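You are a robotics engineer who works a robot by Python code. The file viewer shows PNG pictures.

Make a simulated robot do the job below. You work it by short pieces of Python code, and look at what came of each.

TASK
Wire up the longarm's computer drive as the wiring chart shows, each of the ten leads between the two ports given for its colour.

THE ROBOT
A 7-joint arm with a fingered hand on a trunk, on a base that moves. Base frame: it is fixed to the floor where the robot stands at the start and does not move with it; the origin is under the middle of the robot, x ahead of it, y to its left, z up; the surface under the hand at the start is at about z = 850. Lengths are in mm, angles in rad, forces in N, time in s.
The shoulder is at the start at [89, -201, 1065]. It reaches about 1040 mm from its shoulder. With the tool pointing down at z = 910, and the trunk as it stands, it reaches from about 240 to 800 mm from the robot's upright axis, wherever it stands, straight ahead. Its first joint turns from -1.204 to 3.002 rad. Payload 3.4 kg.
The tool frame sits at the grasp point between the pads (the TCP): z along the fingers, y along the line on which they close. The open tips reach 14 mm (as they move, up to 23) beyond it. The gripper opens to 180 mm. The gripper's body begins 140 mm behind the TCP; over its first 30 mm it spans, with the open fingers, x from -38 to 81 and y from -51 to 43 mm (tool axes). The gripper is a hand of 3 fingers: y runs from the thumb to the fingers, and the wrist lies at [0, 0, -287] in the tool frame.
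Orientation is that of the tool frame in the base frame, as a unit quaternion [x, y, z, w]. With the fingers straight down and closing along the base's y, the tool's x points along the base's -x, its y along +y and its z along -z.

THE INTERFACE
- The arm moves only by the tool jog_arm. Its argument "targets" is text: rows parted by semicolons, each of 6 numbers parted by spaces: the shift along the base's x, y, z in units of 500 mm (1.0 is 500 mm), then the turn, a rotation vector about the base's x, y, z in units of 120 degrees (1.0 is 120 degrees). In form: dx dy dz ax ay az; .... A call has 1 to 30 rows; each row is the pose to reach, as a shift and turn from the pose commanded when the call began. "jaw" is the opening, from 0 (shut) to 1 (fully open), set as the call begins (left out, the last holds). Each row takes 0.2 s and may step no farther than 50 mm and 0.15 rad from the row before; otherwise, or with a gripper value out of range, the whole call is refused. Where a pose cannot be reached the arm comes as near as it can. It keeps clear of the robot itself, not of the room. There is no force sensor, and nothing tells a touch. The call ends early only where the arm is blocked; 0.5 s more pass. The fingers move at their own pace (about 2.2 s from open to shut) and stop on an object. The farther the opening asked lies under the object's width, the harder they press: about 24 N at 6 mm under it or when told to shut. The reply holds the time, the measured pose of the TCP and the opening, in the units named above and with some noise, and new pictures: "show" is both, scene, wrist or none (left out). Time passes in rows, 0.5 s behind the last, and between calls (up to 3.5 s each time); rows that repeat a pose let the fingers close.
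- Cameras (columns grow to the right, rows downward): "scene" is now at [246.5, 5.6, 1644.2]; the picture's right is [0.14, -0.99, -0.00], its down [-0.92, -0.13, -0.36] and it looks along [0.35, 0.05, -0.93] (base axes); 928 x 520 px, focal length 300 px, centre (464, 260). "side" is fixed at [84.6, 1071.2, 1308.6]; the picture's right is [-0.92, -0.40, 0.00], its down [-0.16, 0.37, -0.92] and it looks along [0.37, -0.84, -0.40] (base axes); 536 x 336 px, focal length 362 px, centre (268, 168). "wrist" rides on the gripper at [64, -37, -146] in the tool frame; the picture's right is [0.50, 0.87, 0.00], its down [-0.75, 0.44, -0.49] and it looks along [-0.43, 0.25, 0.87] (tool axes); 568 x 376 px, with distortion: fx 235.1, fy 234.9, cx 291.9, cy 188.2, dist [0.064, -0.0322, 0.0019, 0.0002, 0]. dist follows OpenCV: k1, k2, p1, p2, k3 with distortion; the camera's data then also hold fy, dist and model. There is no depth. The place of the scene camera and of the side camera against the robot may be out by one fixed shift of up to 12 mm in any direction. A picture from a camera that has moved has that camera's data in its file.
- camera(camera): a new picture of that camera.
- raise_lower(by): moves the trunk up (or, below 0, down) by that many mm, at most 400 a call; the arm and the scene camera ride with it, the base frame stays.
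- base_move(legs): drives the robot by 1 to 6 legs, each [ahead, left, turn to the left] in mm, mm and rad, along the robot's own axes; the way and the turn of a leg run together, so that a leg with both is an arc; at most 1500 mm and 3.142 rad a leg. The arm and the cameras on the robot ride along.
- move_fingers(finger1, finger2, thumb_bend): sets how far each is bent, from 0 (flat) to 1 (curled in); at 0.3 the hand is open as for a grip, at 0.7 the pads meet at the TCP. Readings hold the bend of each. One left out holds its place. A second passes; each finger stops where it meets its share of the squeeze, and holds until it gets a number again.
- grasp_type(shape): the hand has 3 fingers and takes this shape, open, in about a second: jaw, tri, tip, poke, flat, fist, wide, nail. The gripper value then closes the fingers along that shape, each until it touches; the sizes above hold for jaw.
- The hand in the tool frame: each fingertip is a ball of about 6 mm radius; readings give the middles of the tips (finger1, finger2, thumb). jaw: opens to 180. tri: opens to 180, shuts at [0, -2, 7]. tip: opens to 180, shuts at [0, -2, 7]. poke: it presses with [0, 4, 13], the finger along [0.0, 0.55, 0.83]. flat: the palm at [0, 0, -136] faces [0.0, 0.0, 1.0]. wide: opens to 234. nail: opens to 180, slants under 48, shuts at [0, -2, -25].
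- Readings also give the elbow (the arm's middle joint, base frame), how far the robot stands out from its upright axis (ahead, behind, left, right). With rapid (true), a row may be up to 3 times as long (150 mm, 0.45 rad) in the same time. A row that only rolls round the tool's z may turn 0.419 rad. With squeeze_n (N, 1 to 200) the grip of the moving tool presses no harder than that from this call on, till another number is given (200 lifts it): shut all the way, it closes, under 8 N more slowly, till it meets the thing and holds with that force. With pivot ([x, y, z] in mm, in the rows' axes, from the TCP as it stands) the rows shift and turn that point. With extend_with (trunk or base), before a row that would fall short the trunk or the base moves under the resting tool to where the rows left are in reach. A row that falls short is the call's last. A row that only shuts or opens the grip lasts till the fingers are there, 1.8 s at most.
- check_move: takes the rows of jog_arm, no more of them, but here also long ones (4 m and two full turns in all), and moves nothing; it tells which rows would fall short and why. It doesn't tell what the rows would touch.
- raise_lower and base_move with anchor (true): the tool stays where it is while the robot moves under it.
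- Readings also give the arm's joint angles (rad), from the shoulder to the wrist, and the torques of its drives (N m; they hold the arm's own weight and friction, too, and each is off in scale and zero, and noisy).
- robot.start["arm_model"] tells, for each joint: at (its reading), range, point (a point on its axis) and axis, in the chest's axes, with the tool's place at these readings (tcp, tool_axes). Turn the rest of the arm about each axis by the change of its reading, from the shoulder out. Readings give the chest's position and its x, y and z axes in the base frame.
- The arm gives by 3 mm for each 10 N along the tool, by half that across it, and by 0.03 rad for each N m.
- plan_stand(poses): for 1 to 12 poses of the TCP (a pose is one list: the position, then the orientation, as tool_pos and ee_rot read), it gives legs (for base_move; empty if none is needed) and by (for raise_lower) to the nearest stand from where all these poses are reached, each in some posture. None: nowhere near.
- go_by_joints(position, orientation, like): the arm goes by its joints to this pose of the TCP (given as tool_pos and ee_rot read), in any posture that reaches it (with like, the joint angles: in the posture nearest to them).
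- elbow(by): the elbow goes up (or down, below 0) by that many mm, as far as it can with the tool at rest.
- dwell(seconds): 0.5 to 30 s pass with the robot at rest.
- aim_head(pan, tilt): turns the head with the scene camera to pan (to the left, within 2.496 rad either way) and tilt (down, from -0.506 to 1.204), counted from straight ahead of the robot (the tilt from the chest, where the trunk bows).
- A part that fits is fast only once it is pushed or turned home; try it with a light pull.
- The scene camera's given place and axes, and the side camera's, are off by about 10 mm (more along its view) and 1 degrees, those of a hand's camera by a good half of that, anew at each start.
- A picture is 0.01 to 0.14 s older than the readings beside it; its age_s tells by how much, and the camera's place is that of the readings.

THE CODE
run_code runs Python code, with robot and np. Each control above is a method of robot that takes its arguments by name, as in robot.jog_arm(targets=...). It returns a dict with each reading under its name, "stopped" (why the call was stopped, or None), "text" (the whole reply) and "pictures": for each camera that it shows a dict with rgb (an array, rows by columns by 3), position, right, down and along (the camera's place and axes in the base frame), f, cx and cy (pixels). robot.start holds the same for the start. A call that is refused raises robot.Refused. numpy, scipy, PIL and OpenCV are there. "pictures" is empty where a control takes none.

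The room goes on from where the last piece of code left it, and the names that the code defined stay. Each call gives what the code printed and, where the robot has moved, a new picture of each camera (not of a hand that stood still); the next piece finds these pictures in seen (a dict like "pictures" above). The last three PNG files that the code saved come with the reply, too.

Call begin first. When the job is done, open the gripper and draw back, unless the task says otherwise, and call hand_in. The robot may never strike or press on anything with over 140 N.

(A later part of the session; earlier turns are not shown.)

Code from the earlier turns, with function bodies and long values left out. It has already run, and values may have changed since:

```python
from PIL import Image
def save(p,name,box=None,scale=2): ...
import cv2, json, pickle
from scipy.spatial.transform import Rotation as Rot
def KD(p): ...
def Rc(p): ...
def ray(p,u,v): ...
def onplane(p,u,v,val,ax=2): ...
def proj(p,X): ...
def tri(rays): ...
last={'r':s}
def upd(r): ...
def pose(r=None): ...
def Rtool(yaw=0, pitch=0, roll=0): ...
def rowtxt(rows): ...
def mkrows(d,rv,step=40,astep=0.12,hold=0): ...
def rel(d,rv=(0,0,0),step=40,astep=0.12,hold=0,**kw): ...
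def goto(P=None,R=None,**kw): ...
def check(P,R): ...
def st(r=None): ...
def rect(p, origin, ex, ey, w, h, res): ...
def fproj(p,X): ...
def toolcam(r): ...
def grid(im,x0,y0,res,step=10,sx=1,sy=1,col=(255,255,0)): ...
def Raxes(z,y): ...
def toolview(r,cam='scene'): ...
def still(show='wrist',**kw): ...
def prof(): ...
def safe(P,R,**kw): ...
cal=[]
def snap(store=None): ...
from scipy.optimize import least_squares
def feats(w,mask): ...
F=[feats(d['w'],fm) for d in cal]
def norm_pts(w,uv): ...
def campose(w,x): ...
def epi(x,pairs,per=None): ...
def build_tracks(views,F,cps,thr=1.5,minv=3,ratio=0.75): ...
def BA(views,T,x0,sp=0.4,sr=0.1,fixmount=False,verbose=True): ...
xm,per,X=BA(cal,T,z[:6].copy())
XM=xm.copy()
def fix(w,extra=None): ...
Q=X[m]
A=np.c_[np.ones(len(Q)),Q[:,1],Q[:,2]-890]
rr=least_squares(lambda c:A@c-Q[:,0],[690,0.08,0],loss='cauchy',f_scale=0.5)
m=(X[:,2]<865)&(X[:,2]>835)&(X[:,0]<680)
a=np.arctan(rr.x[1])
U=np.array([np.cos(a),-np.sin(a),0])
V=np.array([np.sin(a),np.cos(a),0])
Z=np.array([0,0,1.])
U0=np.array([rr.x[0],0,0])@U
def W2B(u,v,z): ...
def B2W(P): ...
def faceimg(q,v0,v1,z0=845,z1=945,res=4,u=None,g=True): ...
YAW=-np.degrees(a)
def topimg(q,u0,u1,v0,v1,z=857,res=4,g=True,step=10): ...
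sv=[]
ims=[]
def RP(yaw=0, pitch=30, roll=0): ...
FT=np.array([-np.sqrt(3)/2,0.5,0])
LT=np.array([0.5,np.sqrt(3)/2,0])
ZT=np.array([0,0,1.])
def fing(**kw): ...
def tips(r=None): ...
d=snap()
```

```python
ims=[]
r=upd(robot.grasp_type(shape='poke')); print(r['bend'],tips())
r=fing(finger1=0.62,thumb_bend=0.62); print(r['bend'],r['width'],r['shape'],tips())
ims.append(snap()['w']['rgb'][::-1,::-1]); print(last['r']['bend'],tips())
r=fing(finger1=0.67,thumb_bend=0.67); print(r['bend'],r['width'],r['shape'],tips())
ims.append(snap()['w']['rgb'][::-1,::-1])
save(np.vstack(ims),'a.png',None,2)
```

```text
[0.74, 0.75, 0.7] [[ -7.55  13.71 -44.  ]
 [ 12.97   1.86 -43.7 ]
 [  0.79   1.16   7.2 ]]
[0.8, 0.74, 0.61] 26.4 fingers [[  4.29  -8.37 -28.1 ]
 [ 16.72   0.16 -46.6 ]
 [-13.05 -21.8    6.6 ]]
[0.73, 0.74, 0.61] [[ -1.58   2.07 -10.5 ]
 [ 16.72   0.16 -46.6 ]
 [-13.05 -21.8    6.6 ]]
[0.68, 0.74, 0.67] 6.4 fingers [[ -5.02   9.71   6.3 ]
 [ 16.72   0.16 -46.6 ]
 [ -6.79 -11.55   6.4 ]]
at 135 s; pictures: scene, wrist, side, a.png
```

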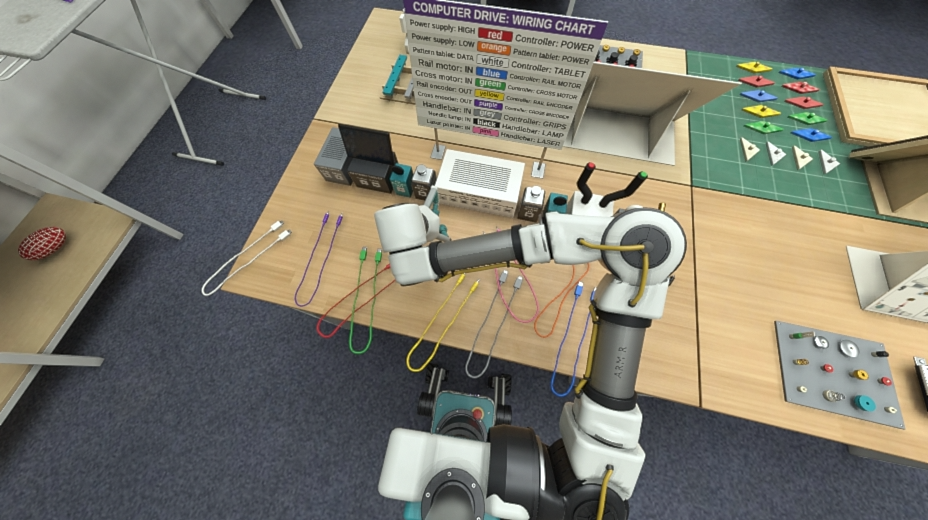

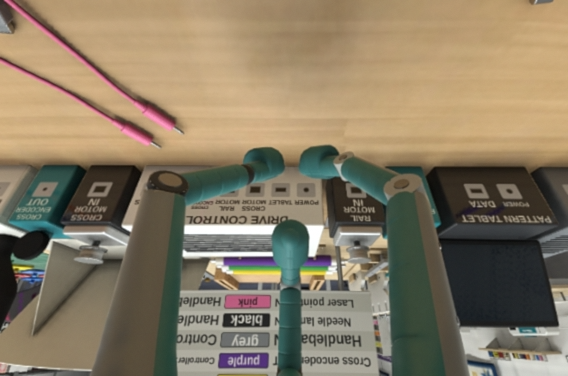

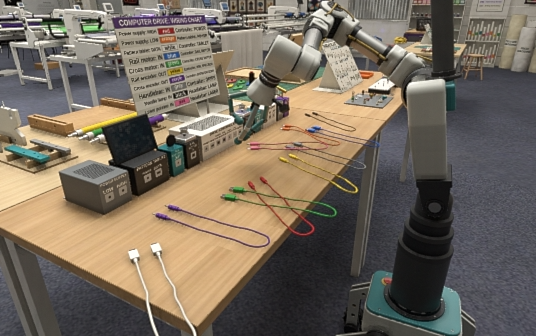

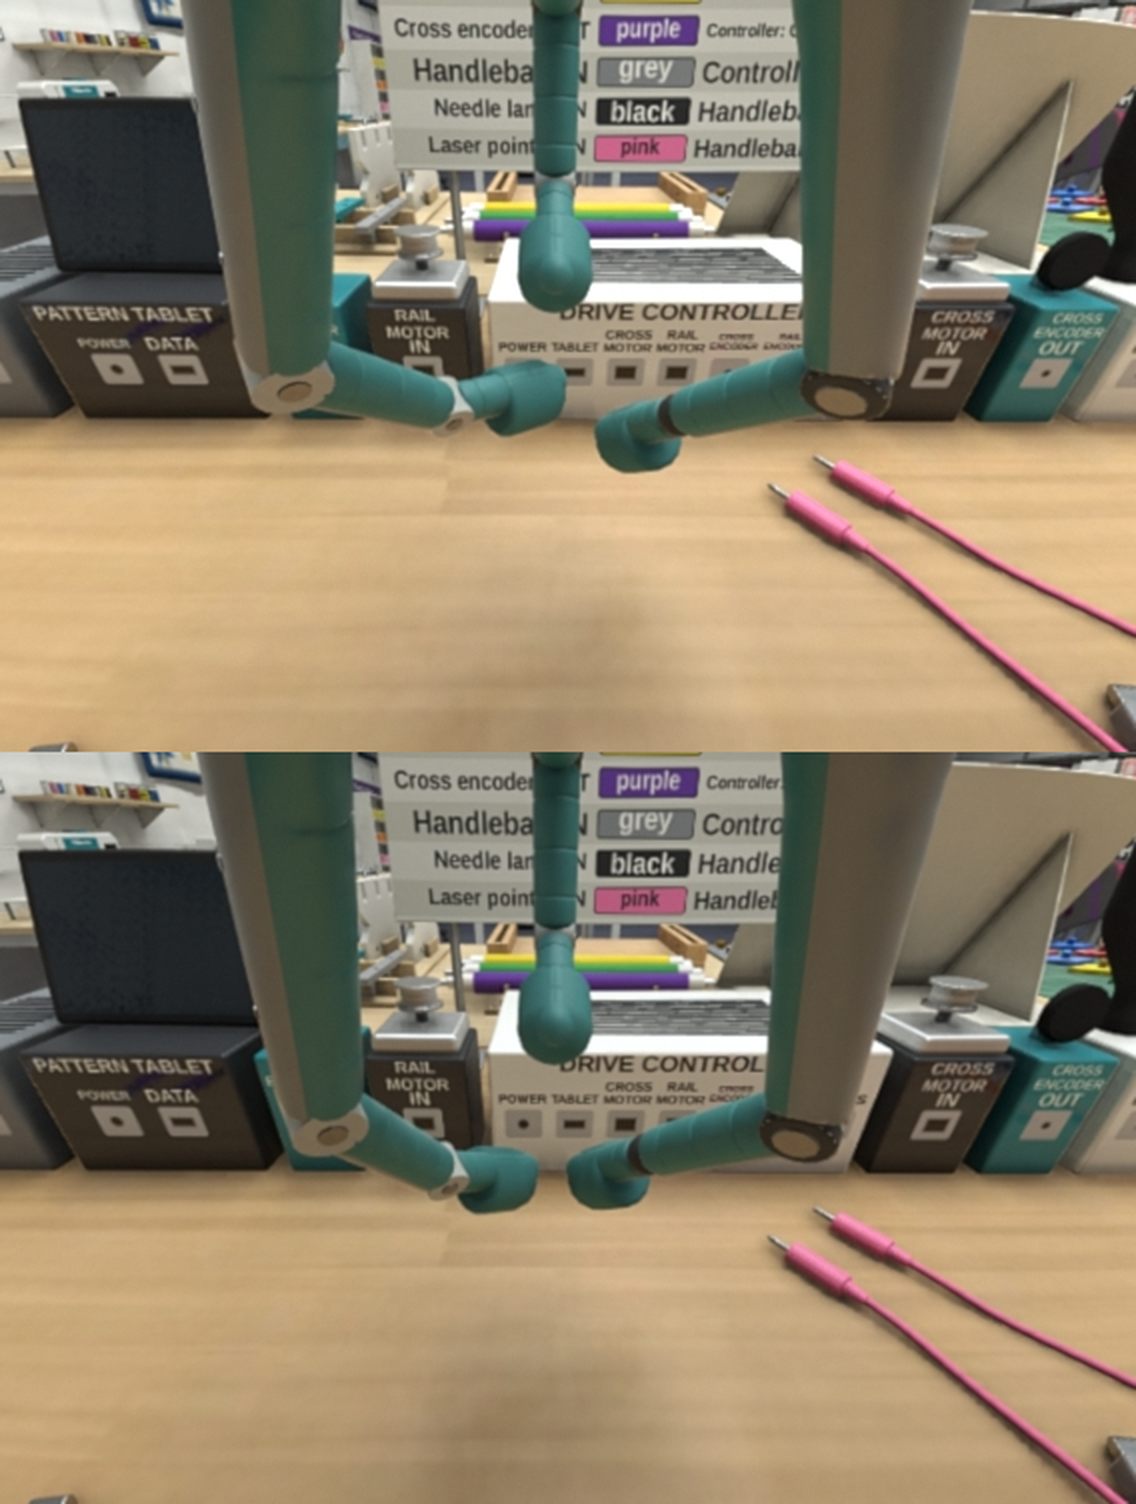

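```python
r=fing(finger1=0.62,thumb_bend=0.62); print(tips())
def pinchpt(r=None):
    r=r or last['r']; P,R=pose(r); t=np.array(r['fingertips']); return P+R.apply((t[0]+t[2])/2)
def gopinch(Pw,R,off,**kw):
    return safe(np.array(Pw)-R.apply(off),R,**kw)
OFF=-12*FT+7*ZT
gopinch(W2B(570,190,876),RP(0,30),OFF); r=still('none')
z0=pose()[0][2]; 
for i in range(1,24):
    r=rel([0,0,-1])
    lag=pose()[0][2]-(z0-i)
    print(i,'pinch z %.1f'%pinchpt()[2],'lag %.1f'%lag,np.round(tips()[[0,2]],1).tolist(),r['joint torques'])
    if lag>1.5 or r['stopped']: break
d=snap(); save(d['w']['rgb'][::-1,::-1],'a.png',None,2.5)
```

```text
[[-12.21  21.25   7.3 ]
 [ 16.72   0.16 -46.6 ]
 [-11.35 -21.85   6.7 ]]
1 pinch z 877.1 lag 0.7 [[-12.2, 21.3, 7.3], [-11.3, -21.9, 6.7]] [20.73, 6.08, 7.57, -3.66, -1.33, -0.32, -0.06]
2 pinch z 875.3 lag -0.1 [[-12.2, 21.3, 7.3], [-11.3, -21.9, 6.7]] [20.41, 4.92, 7.3, -3.45, -1.46, -0.19, 0.02]
3 pinch z 875.8 lag 1.4 [[-12.2, 21.3, 7.3], [-11.3, -21.9, 6.7]] [20.32, 5.07, 7.31, -3.26, -1.48, -0.24, 0.03]
4 pinch z 872.9 lag -0.5 [[-12.2, 21.3, 7.3], [-11.3, -21.9, 6.7]] [20.36, 5.07, 7.19, -3.05, -1.47, -0.22, 0.04]
5 pinch z 871.7 lag -0.7 [[-12.2, 21.3, 7.3], [-11.3, -21.9, 6.7]] [20.29, 4.92, 7.35, -3.84, -1.44, -0.29, -0.01]
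6 pinch z 871.0 lag -0.4 [[-12.2, 21.3, 7.3], [-11.3, -21.9, 6.7]] [20.4, 4.91, 7.2, -3.32, -1.44, -0.21, 0.04]
7 pinch z 870.2 lag -0.2 [[-12.2, 21.3, 7.3], [-11.3, -21.9, 6.7]] [20.27, 4.94, 7.33, -2.96, -1.48, -0.24, 0.0]
8 pinch z 869.4 lag 0.0 [[-12.2, 21.3, 7.3], [-11.3, -21.9, 6.7]] [20.3, 5.9, 7.29, -3.05, -1.46, -0.24, 0.01]
9 pinch z 869.8 lag 1.4 [[-12.2, 21.3, 7.3], [-11.3, -21.9, 6.7]] [20.39, 4.96, 7.29, -2.96, -1.43, -0.23, 0.01]
10 pinch z 867.1 lag -0.3 [[-12.2, 21.3, 7.3], [-11.3, -21.9, 6.7]] [20.34, 4.92, 7.38, -3.08, -1.46, -0.24, 0.03]
11 pinch z 867.3 lag 0.9 [[-12.2, 21.3, 7.3], [-11.3, -21.9, 6.7]] [20.3, 5.06, 7.22, -3.61, -1.48, -0.31, 0.0]
12 pinch z 865.7 lag 0.3 [[-12.2, 21.3, 7.3], [-11.3, -21.9, 6.7]] [20.4, 4.98, 7.28, -3.48, -1.47, -0.22, -0.09]
13 pinch z 864.8 lag 0.4 [[-12.2, 21.3, 7.3], [-11.3, -21.9, 6.7]] [20.34, 5.86, 7.37, -2.97, -1.48, -0.21, 0.01]
14 pinch z 864.4 lag 1.0 [[-12.2, 21.3, 7.3], [-11.3, -21.9, 6.7]] [20.39, 4.86, 7.34, -2.96, -1.48, -0.22, 0.02]
15 pinch z 861.9 lag -0.5 [[-12.2, 21.3, 7.3], [-11.3, -21.9, 6.7]] [20.36, 5.03, 7.34, -3.57, -1.45, -0.33, 0.04]
16 pinch z 860.4 lag -1.0 [[-12.2, 21.3, 7.3], [-11.3, -21.9, 6.7]] [20.44, 4.9, 7.3, -2.98, -1.47, -0.2, 0.02]
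17 pinch z 861.4 lag 1.0 [[-12.2, 21.3, 7.3], [-11.3, -21.9, 6.7]] [20.45, 4.85, 7.21, -2.89, -1.44, -0.24, 0.02]
18 pinch z 859.6 lag 0.2 [[-12.2, 21.3, 7.3], [-11.3, -21.9, 6.7]] [20.63, 4.85, 7.12, -2.84, -1.45, -0.2, 0.03]
19 pinch z 859.7 lag 1.3 [[-12.2, 21.3, 7.3], [-11.3, -21.9, 6.7]] [20.49, 4.87, 7.23, -2.87, -1.47, -0.22, 0.02]
20 pinch z 859.3 lag 1.9 [[-12.2, 21.3, 7.3], [-11.3, -21.9, 6.7]] [19.7, 4.48, 6.99, -3.01, -1.21, -0.15, 0.0]
at 147 s; pictures: scene, wrist, side, a.png
```

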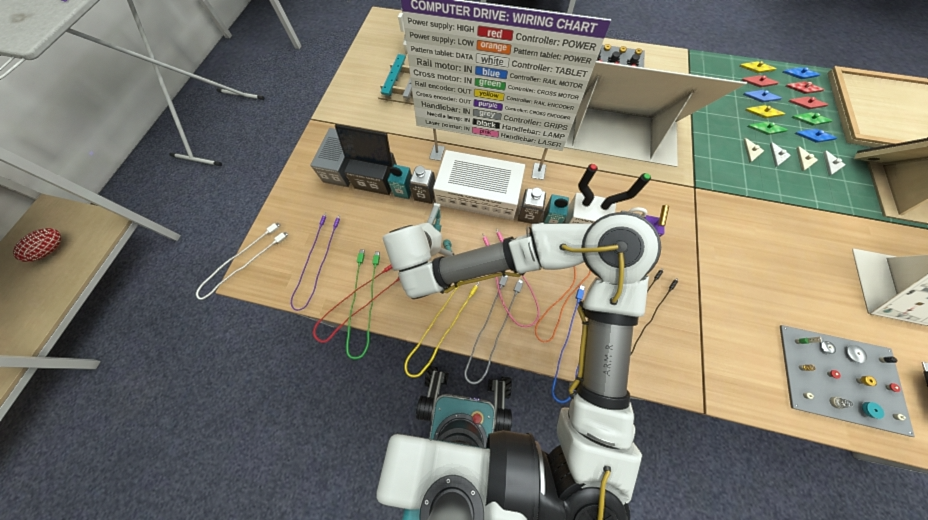

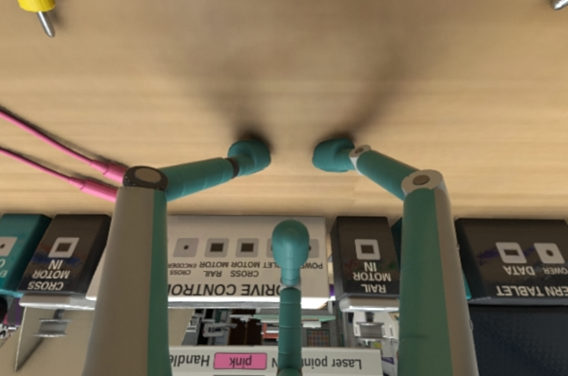

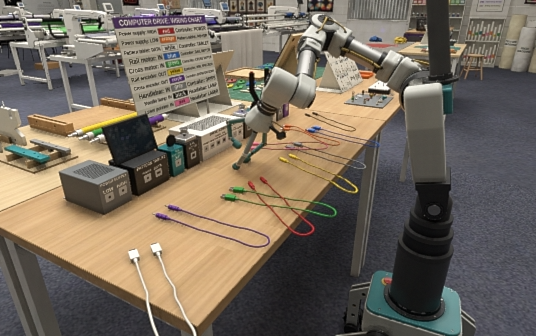

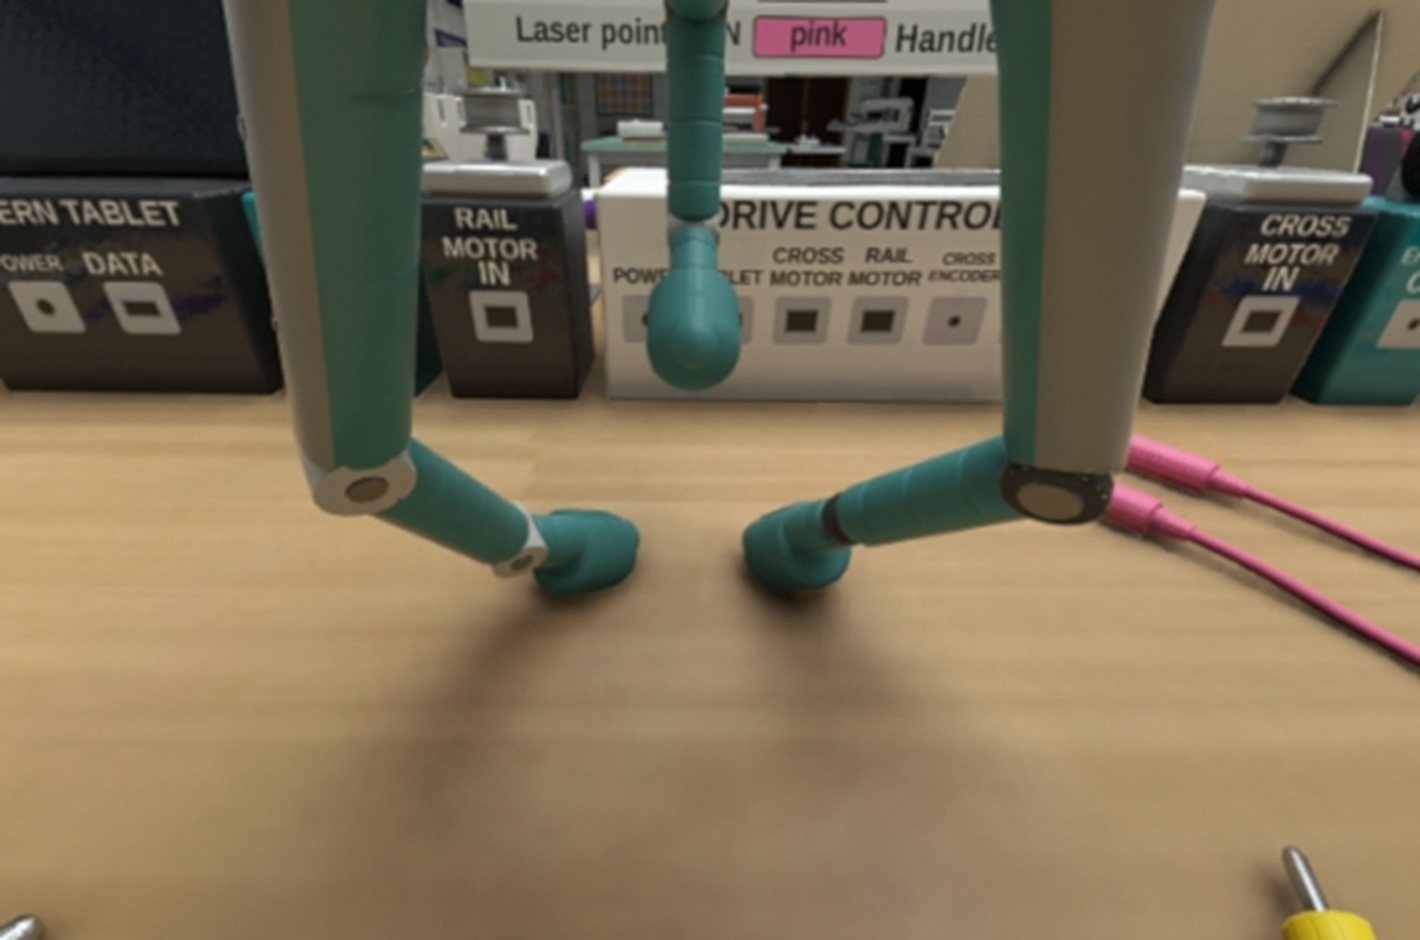

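```python
ZTAB=853.0
est={'P':None,'R':None,'n':0}
def est_reset(r=None):
    est['P'],est['R']=pose(r);est['n']=1;est['lastread']=tuple((r or last['r'])['tool_pos'])
def est_update(d,rv,r,contact=False):
    P,R=pose(r)
    est['P']=est['P']+d;est['R']=Rot.from_rotvec(rv)*est['R']
    if contact: return
    e=P-est['P'];er=(R*est['R'].inv()).as_rotvec()
    if np.linalg.norm(e)>4.5 or np.linalg.norm(er)>0.025 or r.get('stopped'):
        print('  pose off the command by',e,er); est_reset(r); return
    if np.linalg.norm(d)<0.3 and np.linalg.norm(rv)<0.002: return
    if np.linalg.norm(d)>60 or np.linalg.norm(rv)>0.15: est['n']=min(est['n'],3)
    est['n']=min(est['n']+1,8);g=1/est['n']
    est['P']=est['P']+g*e;est['R']=Rot.from_rotvec(g*er)*est['R']
def rel(d,rv=(0,0,0),step=40,astep=0.12,hold=0,contact=False,**kw):
    d=np.array(d,float);rv=np.array(rv,float)
    n=int(max(1,np.ceil(np.linalg.norm(d)/step),np.ceil(np.linalg.norm(rv)/astep)))
    k=int(np.ceil(n/(29-hold)))
    for i in range(k):
        rows=mkrows(d/k,rv/k,step*1.0001,astep*1.0001,hold if i==k-1 else 0)
        r=upd(robot.jog_arm(targets=rowtxt(rows),**kw))
        est_update(d/k,rv/k,r,contact)
        if r.get('stopped'): raise RuntimeError('stopped: '+str(r['stopped']))
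    return r
def delta(P,R):
    return (np.zeros(3) if P is None else np.array(P,float)-est['P']),(np.zeros(3) if R is None else (R*est['R'].inv()).as_rotvec())
def goto(P=None,R=None,**kw):
    return rel(*delta(P,R),**kw)
def check(P,R):
    return robot.check_move(targets=rowtxt([delta(P,R)]))['text']
r=upd(robot.jog_arm(targets=rowtxt(mkrows(np.array([0,0,60.]),np.zeros(3),30))));est_reset()
# camera mount in the tool frame
qs=[toolcam(d['r']) for d in cal+sv]
CAMP=np.mean([q['position'] for q in qs],0);Mm=np.mean([Rc(q) for q in qs],0);uu,_,vv=np.linalg.svd(Mm);CAMR=uu@vv
CAMP2=CAMP+CAMR@XM[:3];CAMR2=CAMR@Rot.from_rotvec(XM[3:]/100).as_matrix();print(CAMP,CAMP2)
def camat(w,P,R):
    q=dict(w);q['position']=P+R.apply(CAMP2);q['right'],q['down'],q['along']=(R.as_matrix()@CAMR2).T;return q
def snap(store=None):
    r=still('wrist');w=r['pictures']['wrist']
    d=dict(r=r,w=w,q=camat(w,est['P'],est['R']),qr=fix(w),P=est['P'].copy(),R=est['R'])
    if store is not None: store.append(d)
    return d
fv=[]
for u,v,z,yaw in [(600,-30,930,0),(630,-120,900,0),(630,-200,900,0),(640,-250,900,0),(630,-320,900,0),(630,-380,900,0)]:
    gopinch(W2B(u,v,z),RP(yaw,30),OFF); d=snap(fv); print(d['P']-pose()[0],last['r']['joint angles'])
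ims=[faceimg(d['q'],c-90,c+90,res=4) for d,c in zip(fv,[-30,-120,-200,-250,-320,-380])]
save(np.vstack([np.hstack(ims[i:i+2]) for i in range(0,6,2)]),'a.png',None,1)
```

```text
[  62.42  -36.21 -145.63] [  68.46  -36.46 -153.91]
[0.78 0.28 0.03] [2.389, 0.675, -1.925, 2.346, 1.407, -1.361, 0.709]
[0.88 0.15 0.04] [2.368, 0.911, -2.019, 2.361, 1.293, -1.314, 0.515]
[-0.89  0.29 -0.43] [2.367, 1.122, -2.039, 2.374, 1.267, -1.316, 0.321]
[-0.32  0.85 -0.27] [2.361, 1.232, -2.03, 2.332, 1.274, -1.312, 0.171]
[ 0.37  0.87 -0.38] [2.365, 1.408, -2.0, 2.32, 1.288, -1.335, -0.023]
[0.62 0.42 0.21] [2.353, 1.515, -1.962, 2.253, 1.314, -1.34, -0.197]
at 158 s; pictures: scene, wrist, side, a.png
```

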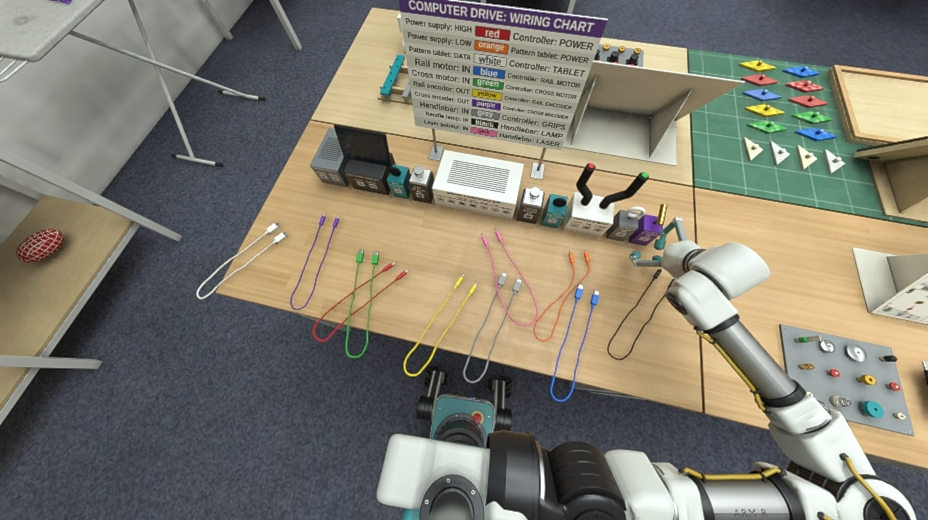

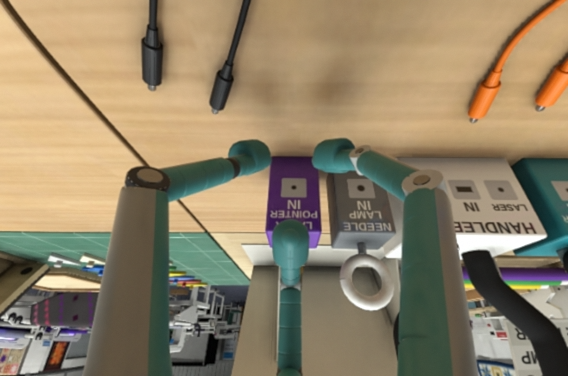

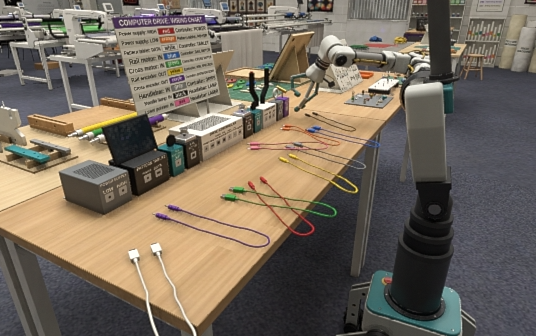

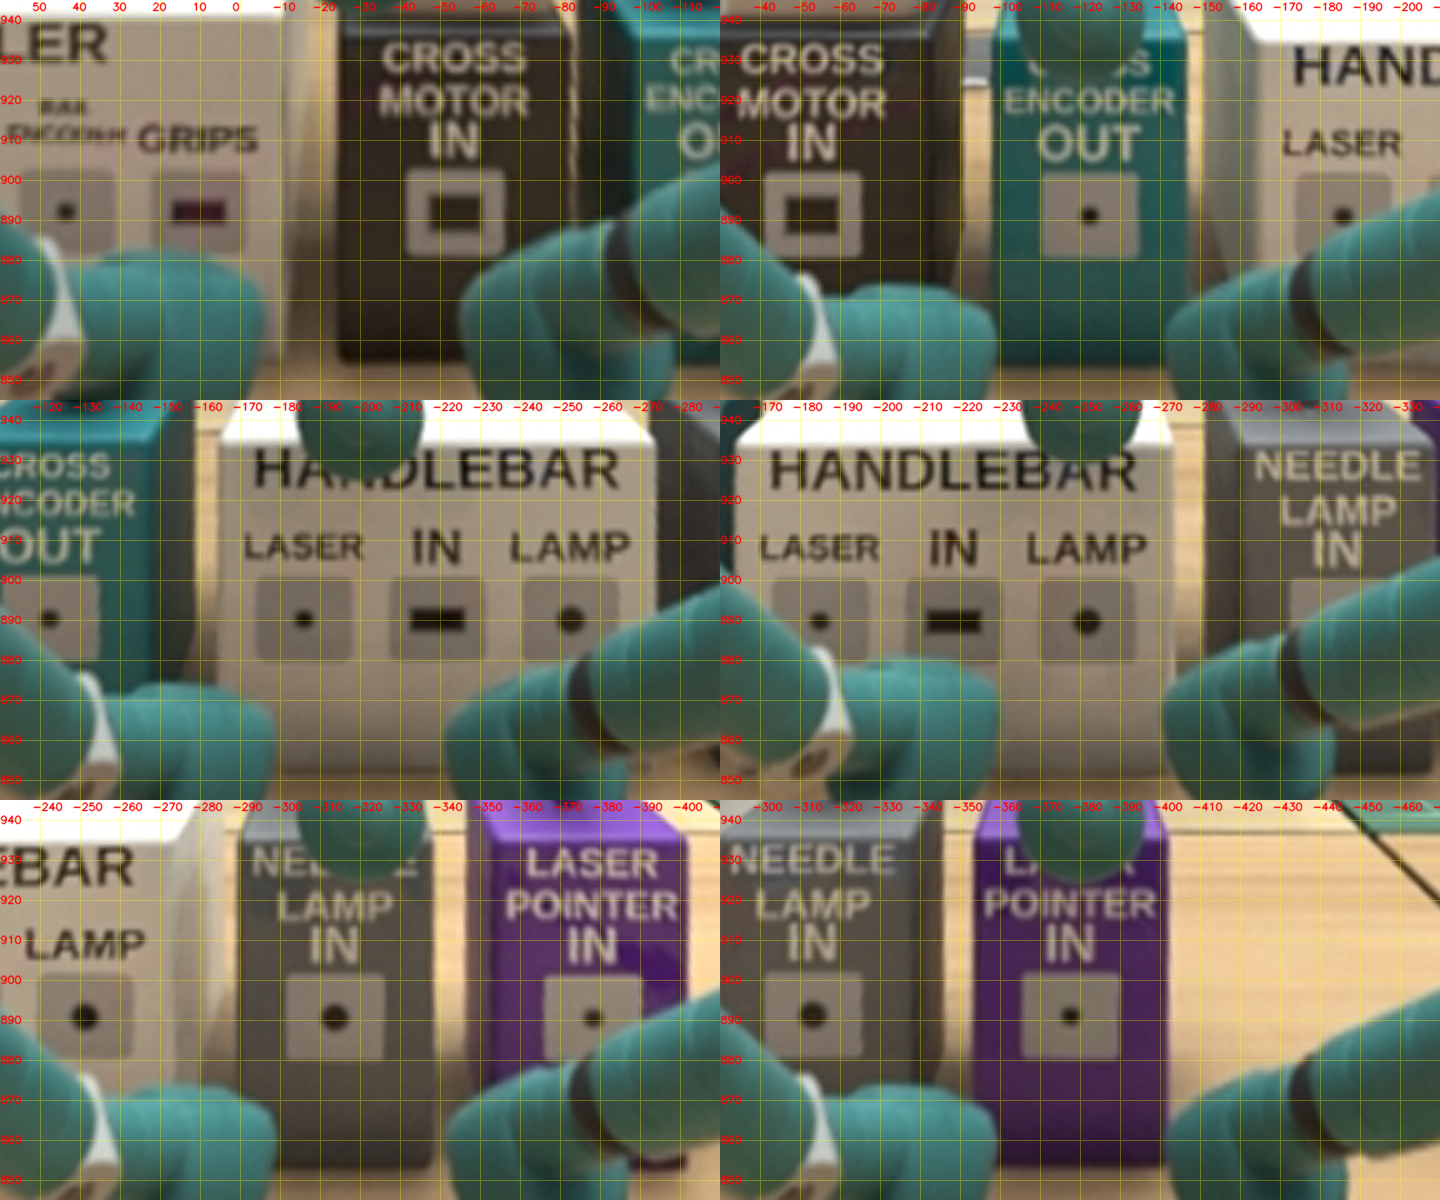

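```python
st()
def fingermask(w):
    im=w['rgb'].astype(int)
    m=np.zeros(im.shape[:2],np.uint8)
    for poly in ([(55,376),(60,165),(140,80),(205,95),(280,135),(280,190),(190,215),(195,376)],[(385,376),(375,215),(305,180),(305,130),(385,90),(450,80),(510,165),(515,376)],[(262,376),(262,200),(318,200),(318,376)]):
        cv2.fillPoly(m,[np.array(poly)],1)
    return m
views=cal+sv+fv
F=F[:len(cal)]+[feats(d['w'],fingermask(d['w'])) for d in sv+fv]
cps=[campose(d['w'],XM) for d in views]
T=build_tracks(views,F,cps,thr=2)
T=[t for t in T if np.linalg.norm(t[0]-[700,0,900])<1500]
print(len(T))
xm,per,X=BA(views,T,XM.copy(),sp=0.6,sr=0.15)
Wc=B2W(X)
for v0,v1 in [(240,310),(120,230),(0,120),(-85,-20),(-150,-95),(-275,-160),(-340,-285),(-405,-350)]:
    m=(abs(Wc[:,0]-U0)<8)&(Wc[:,1]>v0)&(Wc[:,1]<v1)&(Wc[:,2]>875)&(Wc[:,2]<932)
    if m.sum(): print(v0,v1,m.sum(),np.percentile(Wc[m,0],[25,50,75]))
```

```text
t 157.6 pos [598.5, -437.4, 911.8] q [0.292, 0.921, 0.055, 0.252] w 27.2 J [2.353, 1.515, -1.962, 2.253, 1.314, -1.34, -0.197] base [2.1, -1.3, 0.002] elbow [130.9, -582.3, 1096.1]
1403
res [0.08 0.25] mount [ 3.15 -1.02 -9.33 -0.61 -0.99 -0.66]
[[ 0.79  1.4   0.25 -0.12 -0.04 -0.1 ]
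 [-0.28 -0.63 -0.86 -0.09  0.09 -0.11]
 [ 0.22 -1.07 -0.08  0.13 -0.02 -0.15]
 [ 0.33  0.22 -0.08  0.07  0.16  0.05]
 [-0.59  0.48  0.22 -0.02  0.03 -0.05]
 [-0.26  0.08 -0.87 -0.    0.05  0.07]
 [ 0.25  0.62  0.22  0.12  0.06 -0.1 ]
 [ 0.08 -0.47  0.64 -0.07  0.09 -0.13]
 [-0.17 -0.36  0.12  0.09 -0.01  0.14]
 [-0.91  0.15 -0.56  0.02  0.   -0.01]
 [-0.39  0.23 -0.37  0.1  -0.04  0.07]
 [-0.07 -0.11 -0.74  0.03  0.13  0.05]
 [-0.01 -0.47 -0.19 -0.09 -0.09  0.08]
 [-0.03 -0.17 -0.22 -0.07 -0.13 -0.03]
 [-0.13  0.14  0.72 -0.05  0.13  0.16]
 [ 0.38  0.4   0.46 -0.02  0.01  0.16]
 [ 0.1  -0.41 -0.03  0.05 -0.04  0.04]
 [ 0.22 -0.07 -0.46  0.02 -0.17 -0.21]
 [-0.   -0.58  0.54  0.02 -0.15  0.13]
 [ 0.49 -0.14  0.15 -0.16  0.03 -0.03]
 [ 0.55  0.32  0.23  0.04 -0.04  0.09]
 [ 0.19  0.78  0.26 -0.    0.06 -0.04]
 [-0.75 -0.33  0.66  0.01 -0.11 -0.07]]
240 310 12 [689.47 689.89 690.27]
120 230 101 [688.92 689.3  689.77]
0 120 124 [688.37 688.9  689.42]
-85 -20 41 [688.34 688.7  689.2 ]
-150 -95 9 [688.44 688.74 689.32]
-275 -160 82 [688.07 688.45 688.76]
-340 -285 11 [687.89 688.09 688.21]
-405 -350 8 [687.23 687.74 688.2 ]
at 158 s; pictures: none, as the robot has not moved
```

```python
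XM=xm.copy();CAMP2=CAMP+CAMR@XM[:3];CAMR2=CAMR@Rot.from_rotvec(XM[3:]/100).as_matrix()
Pref=W2B(689.0,60,0)
a=a+0.003;U=np.array([np.cos(a),-np.sin(a),0]);V=np.array([np.sin(a),np.cos(a),0]);U0=Pref@U;YAW=-np.degrees(a);print(U0,YAW)
gopinch(W2B(560,-430,915),RP(0,10),OFF)
gopinch(W2B(545,-445,890),RP(-15,-5),OFF);d=snap();st()
save(topimg(d['q'],490,600,-510,-400,z=858.2,res=8),'a.png',None,1)
```

```text
688.8168997723253 -5.4448756231159035
t 160.4 pos [513.2, -501.0, 895.3] q [0.425, 0.904, -0.002, -0.04] w 27.2 J [2.334, 1.382, -1.892, 1.859, 1.785, -1.806, -0.204] base [2.1, -1.4, 0.002] elbow [173.1, -572.6, 1121.7]
at 160 s; pictures: scene, wrist, side, a.png
```

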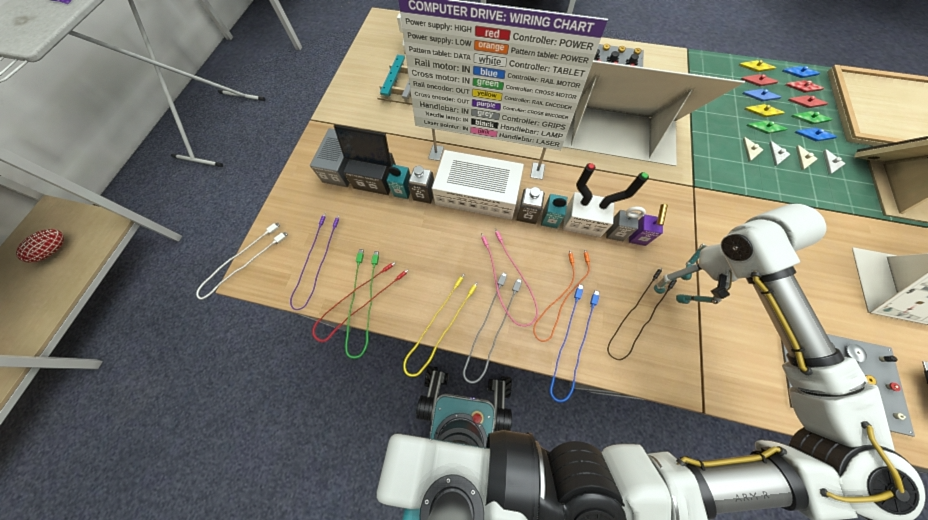

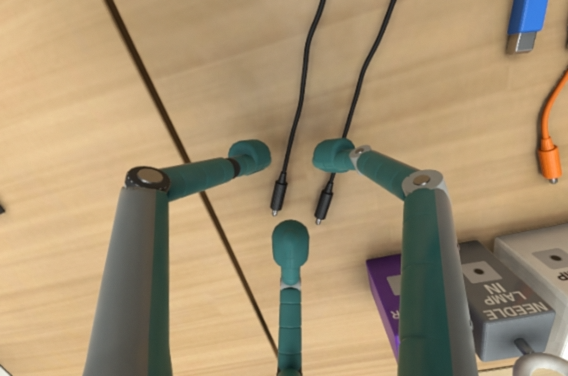

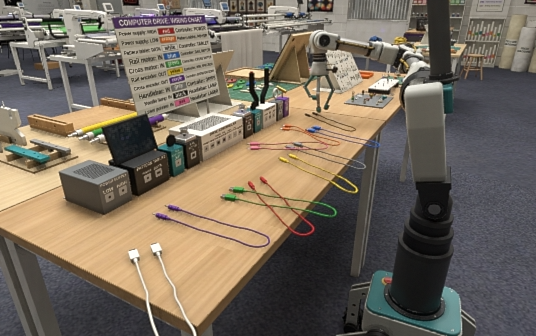

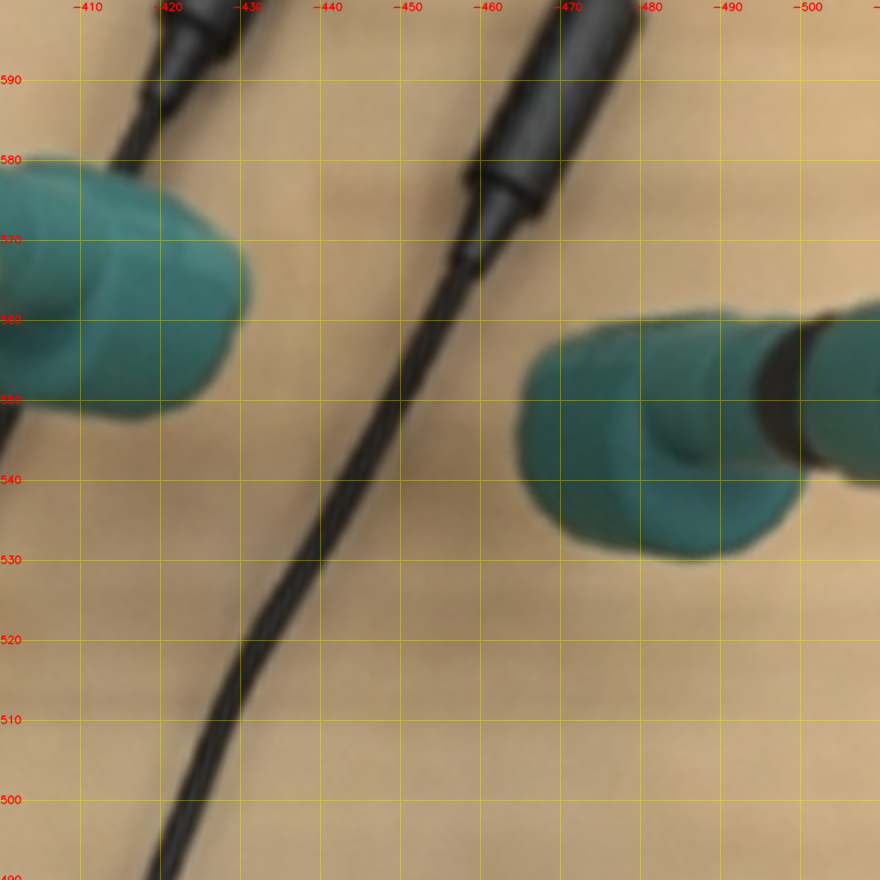

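```python
from scipy.optimize import minimize
from scipy.ndimage import map_coordinates
from scipy.spatial import ConvexHull
KIND={'jack':dict(round=True,L=28,w=10.5,h=10.5,Lt=12,wt=3.5,ht=3.5),
      'barrel':dict(round=True,L=28,w=10.5,h=10.5,Lt=8,wt=5.5,ht=5.5),
      'usb':dict(round=False,L=28,w=17,h=9,Lt=9,wt=12,ht=4.5),
      'rj':dict(round=False,L=28,w=15,h=12,Lt=12,wt=11.7,ht=8)}
COLK=dict(red='barrel',orange='barrel',black='barrel',yellow='jack',purple='jack',pink='jack',white='usb',grey='usb',blue='rj',green='rj')
th=np.linspace(0,2*np.pi,20,endpoint=False)
def ring(x,w,h,rd):
    if rd: return np.c_[np.full(20,x),w/2*np.cos(th),h/2*np.sin(th)]
    return np.array([[x,a*w/2,b*h/2] for a,b in((1,1),(-1,1),(-1,-1),(1,-1))])
def parts(k):
    rd=k['round']
    body=np.vstack([ring(0,k['w'],k['h'],rd),ring(-k['L'],k['w'],k['h'],rd)])
    tip=np.vstack([ring(0,k['wt'],k['ht'],rd),ring(k['Lt']-1,k['wt'],k['ht'],rd),ring(k['Lt'],k['wt']-1.2,k['ht']-1.2,rd)])
    rel_=np.vstack([ring(-k['L'],7,7,True),ring(-k['L']-10,5,5,True)])
    return body,tip,rel_
def Rplug(yaw,pitch=0,roll=0): return Rot.from_euler('z',yaw+YAW,degrees=True)*Rot.from_euler('y',-pitch,degrees=True)*Rot.from_euler('x',roll,degrees=True)
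def hulls(q,k,P,R):
    H=[]
    for p in parts(k):
        uv=fproj(q,P+R.apply(p));H.append(uv[ConvexHull(uv).vertices])
    return H
def inside(h,pts):
    e=np.roll(h,-1,0)-h;e/=np.linalg.norm(e,axis=1,keepdims=True)+1e-9
    return ((e[None,:,0]*(pts[:,None,1]-h[None,:,1])-e[None,:,1]*(pts[:,None,0]-h[None,:,0]))).min(1)
def outline(H,n=(90,40,24)):
    out=[]
    for i,h in enumerate(H):
        e=np.roll(h,-1,0)-h;l=np.linalg.norm(e,axis=1);c=np.r_[0,np.cumsum(l)]
        s_=(np.arange(n[i])+.5)/n[i]*c[-1];j=np.searchsorted(c,s_)-1
        p=h[j]+e[j]*((s_-c[j])/l[j])[:,None];nn=np.c_[e[j,1],-e[j,0]]/l[j,None]
        w=np.full(len(p),c[-1]/n[i])
        if i>0: w*=np.clip(-inside(H[0],p)/1.0,0,1)
        if i==0: w*=np.clip(-inside(H[2],p)+0.5,0,1)
        if i==2: w*=0.5
        out.append((p,nn,w))
    return [np.concatenate(x) for x in zip(*out)]
def prep(q,sig=0.0):
    lab=cv2.cvtColor(q['rgb'].astype(np.float32)/255,cv2.COLOR_RGB2Lab)
    if sig: lab=cv2.GaussianBlur(lab,(0,0),sig)
    return cv2.resize(lab,None,fx=4,fy=4,interpolation=cv2.INTER_CUBIC)
def samp(I,p):
    m=(p*4+1.5).astype(np.float32)
    return cv2.remap(I,m[None,:,0].copy(),m[None,:,1].copy(),cv2.INTER_LINEAR)[0]
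def escore(I,H,mask=None,dl=0.8):
    p,n,w=outline(H)
    g=np.linalg.norm((samp(I,p+n*dl)-samp(I,p-n*dl))*[1,1.5,1.5],axis=1)
    if mask is not None: w=w*(1-samp(mask,p))
    return (np.sqrt(g+2)*w).sum()/max(w.sum(),1e-6)
def fit_table(qs,k,u,v,yaw,wide=3,masks=None,z=None):
    # (u,v): middle of the body
    z=ZTAB+k['h']/2 if z is None else z
    def PR(x):
        R=Rplug(x[2]*3);return W2B(x[0],x[1],z)+R.apply([k['L']/2,0,0]),R
    masks=masks or [None]*len(qs)
    Is=[prep(q,1.0) for q in qs]
    def f(x,dl): return -sum(escore(I,hulls(q,k,*PR(x)),m,dl) for q,I,m in zip(qs,Is,masks))
    x0=np.array([u,v,yaw/3.])
    c=[x0+[a,b,0] for a in np.linspace(-wide,wide,5) for b in np.linspace(-wide,wide,5)]
    x=min(c,key=lambda x:f(x,1.5))
    x=minimize(f,x,args=(1.5,),method='Nelder-Mead',options=dict(initial_simplex=x+np.vstack([np.zeros(3),np.eye(3)*1.5]),xatol=.1,fatol=1e-3)).x
    Is=[prep(q) for q in qs]
    r_=minimize(f,x,args=(0.7,),method='Nelder-Mead',options=dict(initial_simplex=x+np.vstack([np.zeros(3),np.eye(3)*0.5]),xatol=.03,fatol=1e-4));x=r_.x
    return np.array([x[0],x[1],x[2]*3]),PR(x),-r_.fun/len(qs)
def overlay(q,H,c=None,half=32,sc=10,extra=(),draw=True):
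    c=np.round(np.vstack(H).mean(0) if c is None else c).astype(int)
    M=np.array([[-sc,0,sc*(c[0]+half)],[0,-sc,sc*(c[1]+half)]],float)
    im=cv2.warpAffine(q['rgb'],M,(2*half*sc,2*half*sc),flags=cv2.INTER_CUBIC)
    if draw:
        for h,col in [(h,(0,255,0)) for h in H]+list(extra):
            p=(h@M[:,:2].T+M[:,2]);cv2.polylines(im,[np.round(p*16).astype(np.int32)],True,col,1,cv2.LINE_AA,4)
    return im
def sheet(ims,n=3,name='a.png'):
    ims=list(ims)
    while len(ims)%n: ims.append(ims[0]*0)
    Image.fromarray(np.vstack([np.hstack(ims[i:i+n]) for i in range(0,len(ims),n)])).save(name)
SQ=[fix(v['w'],per[i]) for i,v in enumerate(views)]
nc=len(cal)
ims=[]
for col,q,g in [('yellow',SQ[nc+2],(463,101,-18)),('grey',SQ[nc+3],(494,-15,-10)),('blue',SQ[nc+4],(503,-224,-8)),('orange',SQ[nc+5],(605,-193,15)),('black',d['q'],(588,-470,-28)),('pink',SQ[8],(602,57,30))]:
    k=KIND[COLK[col]]
    x,(P,R),sc_=fit_table([q],k,*g);print(col,x,sc_)
    ims.append(overlay(q,hulls(q,k,P,R),half=32,sc=8))
sheet(ims)
```

```text
yellow [462.52 100.06 -17.82] 5.403083494641179
grey [493.16 -14.54 -12.  ] 4.128331266263158
blue [ 501.57 -224.4    -8.28] 6.003773410761149
orange [ 602.48 -194.86   16.48] 5.384453797663089
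black [ 587.48 -469.15  -27.5 ] 5.213812748633884
pink [600.13  55.32  32.72] 5.176446740133812
at 160 s; pictures: a.png
```

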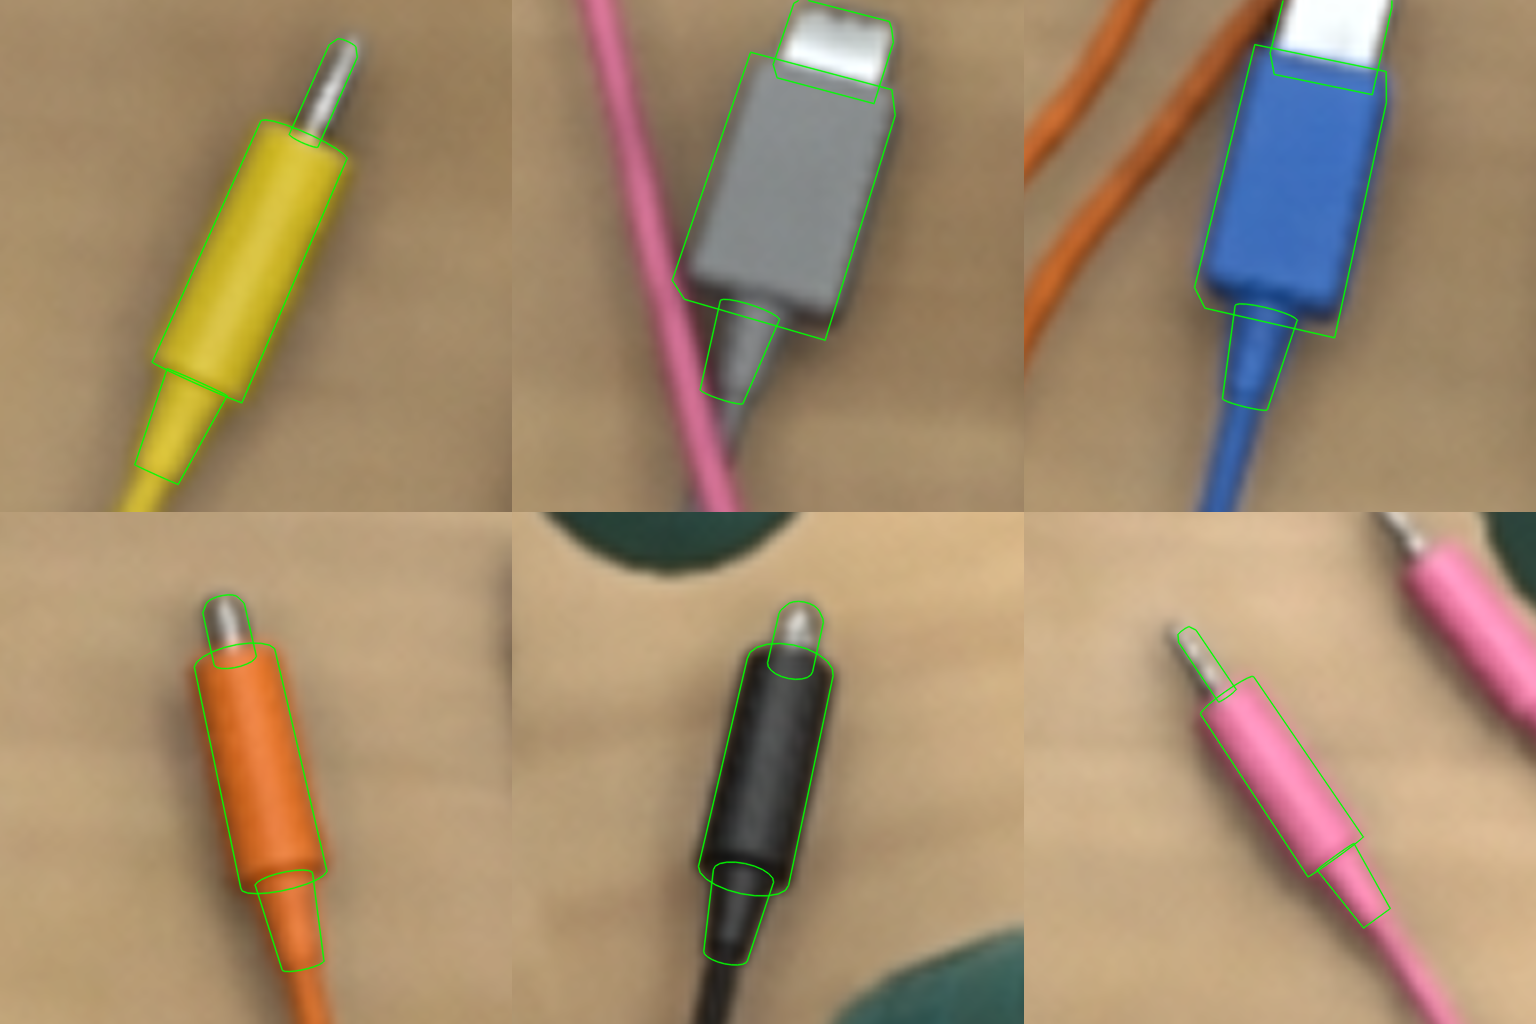

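```python
def bend_for(gap): return 0.7-(gap/2+6-6.1)/190
def offs(w): return -(w/2+6)/np.sqrt(3)*FT+7*ZT
def circ(q,C,r=6):
    d=C-q['position'];d/=np.linalg.norm(d);e1=np.cross(d,[0.1,0.2,1]);e1/=np.linalg.norm(e1);e2=np.cross(d,e1)
    return fproj(q,C+r*(np.cos(th)[:,None]*e1+np.sin(th)[:,None]*e2))
def ballov(d):
    t=np.array(d['r']['fingertips'])
    return [(circ(d['q'],d['P']+d['R'].apply(t[i])),(255,255,0)) for i in(0,2)]
GB=17.0
job=dict(col='black',k=KIND['barrel'],x=np.array([587.48,-469.15,-27.5]))
def grasp_pt(job):
    k=job['k'];x=job['x'];R=Rplug(x[2])
    return W2B(x[0],x[1],ZTAB+6)+R.apply([k['L']/2-GB,0,0])
k=job['k']
b=bend_for(k['w']+7);r=fing(finger1=b,thumb_bend=b);print(b,tips())
G=grasp_pt(job)
gopinch(G+[0,0,35],RP(job['x'][2],30),offs(k['w']))
gopinch(G+[0,0,14],RP(job['x'][2],30),offs(k['w']));d=snap();st()
x,(P,R),sc_=fit_table([d['q']],k,*job['x'],wide=1);print(x,sc_)
H=hulls(d['q'],k,P,R)
sheet([overlay(d['q'],H,half=40,sc=9,extra=ballov(d)),overlay(d['q'],H,half=40,sc=9,draw=False)],2)
```

```text
0.6544736842105263 [[ -8.27  15.28   6.7 ]
 [ 16.72   0.16 -46.6 ]
 [ -9.64 -14.3    7.1 ]]
t 164.0 pos [539.8, -522.6, 882.3] q [0.503, 0.824, -0.007, 0.259] w 15.2 J [2.227, 1.653, -1.909, 2.323, 1.114, -1.501, 0.195] base [2.1, -1.4, 0.002] elbow [86.9, -585.2, 1069.1]
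[ 588.15 -469.62  -27.78] 5.058563531808852
at 164 s; pictures: scene, wrist, side, a.png
```

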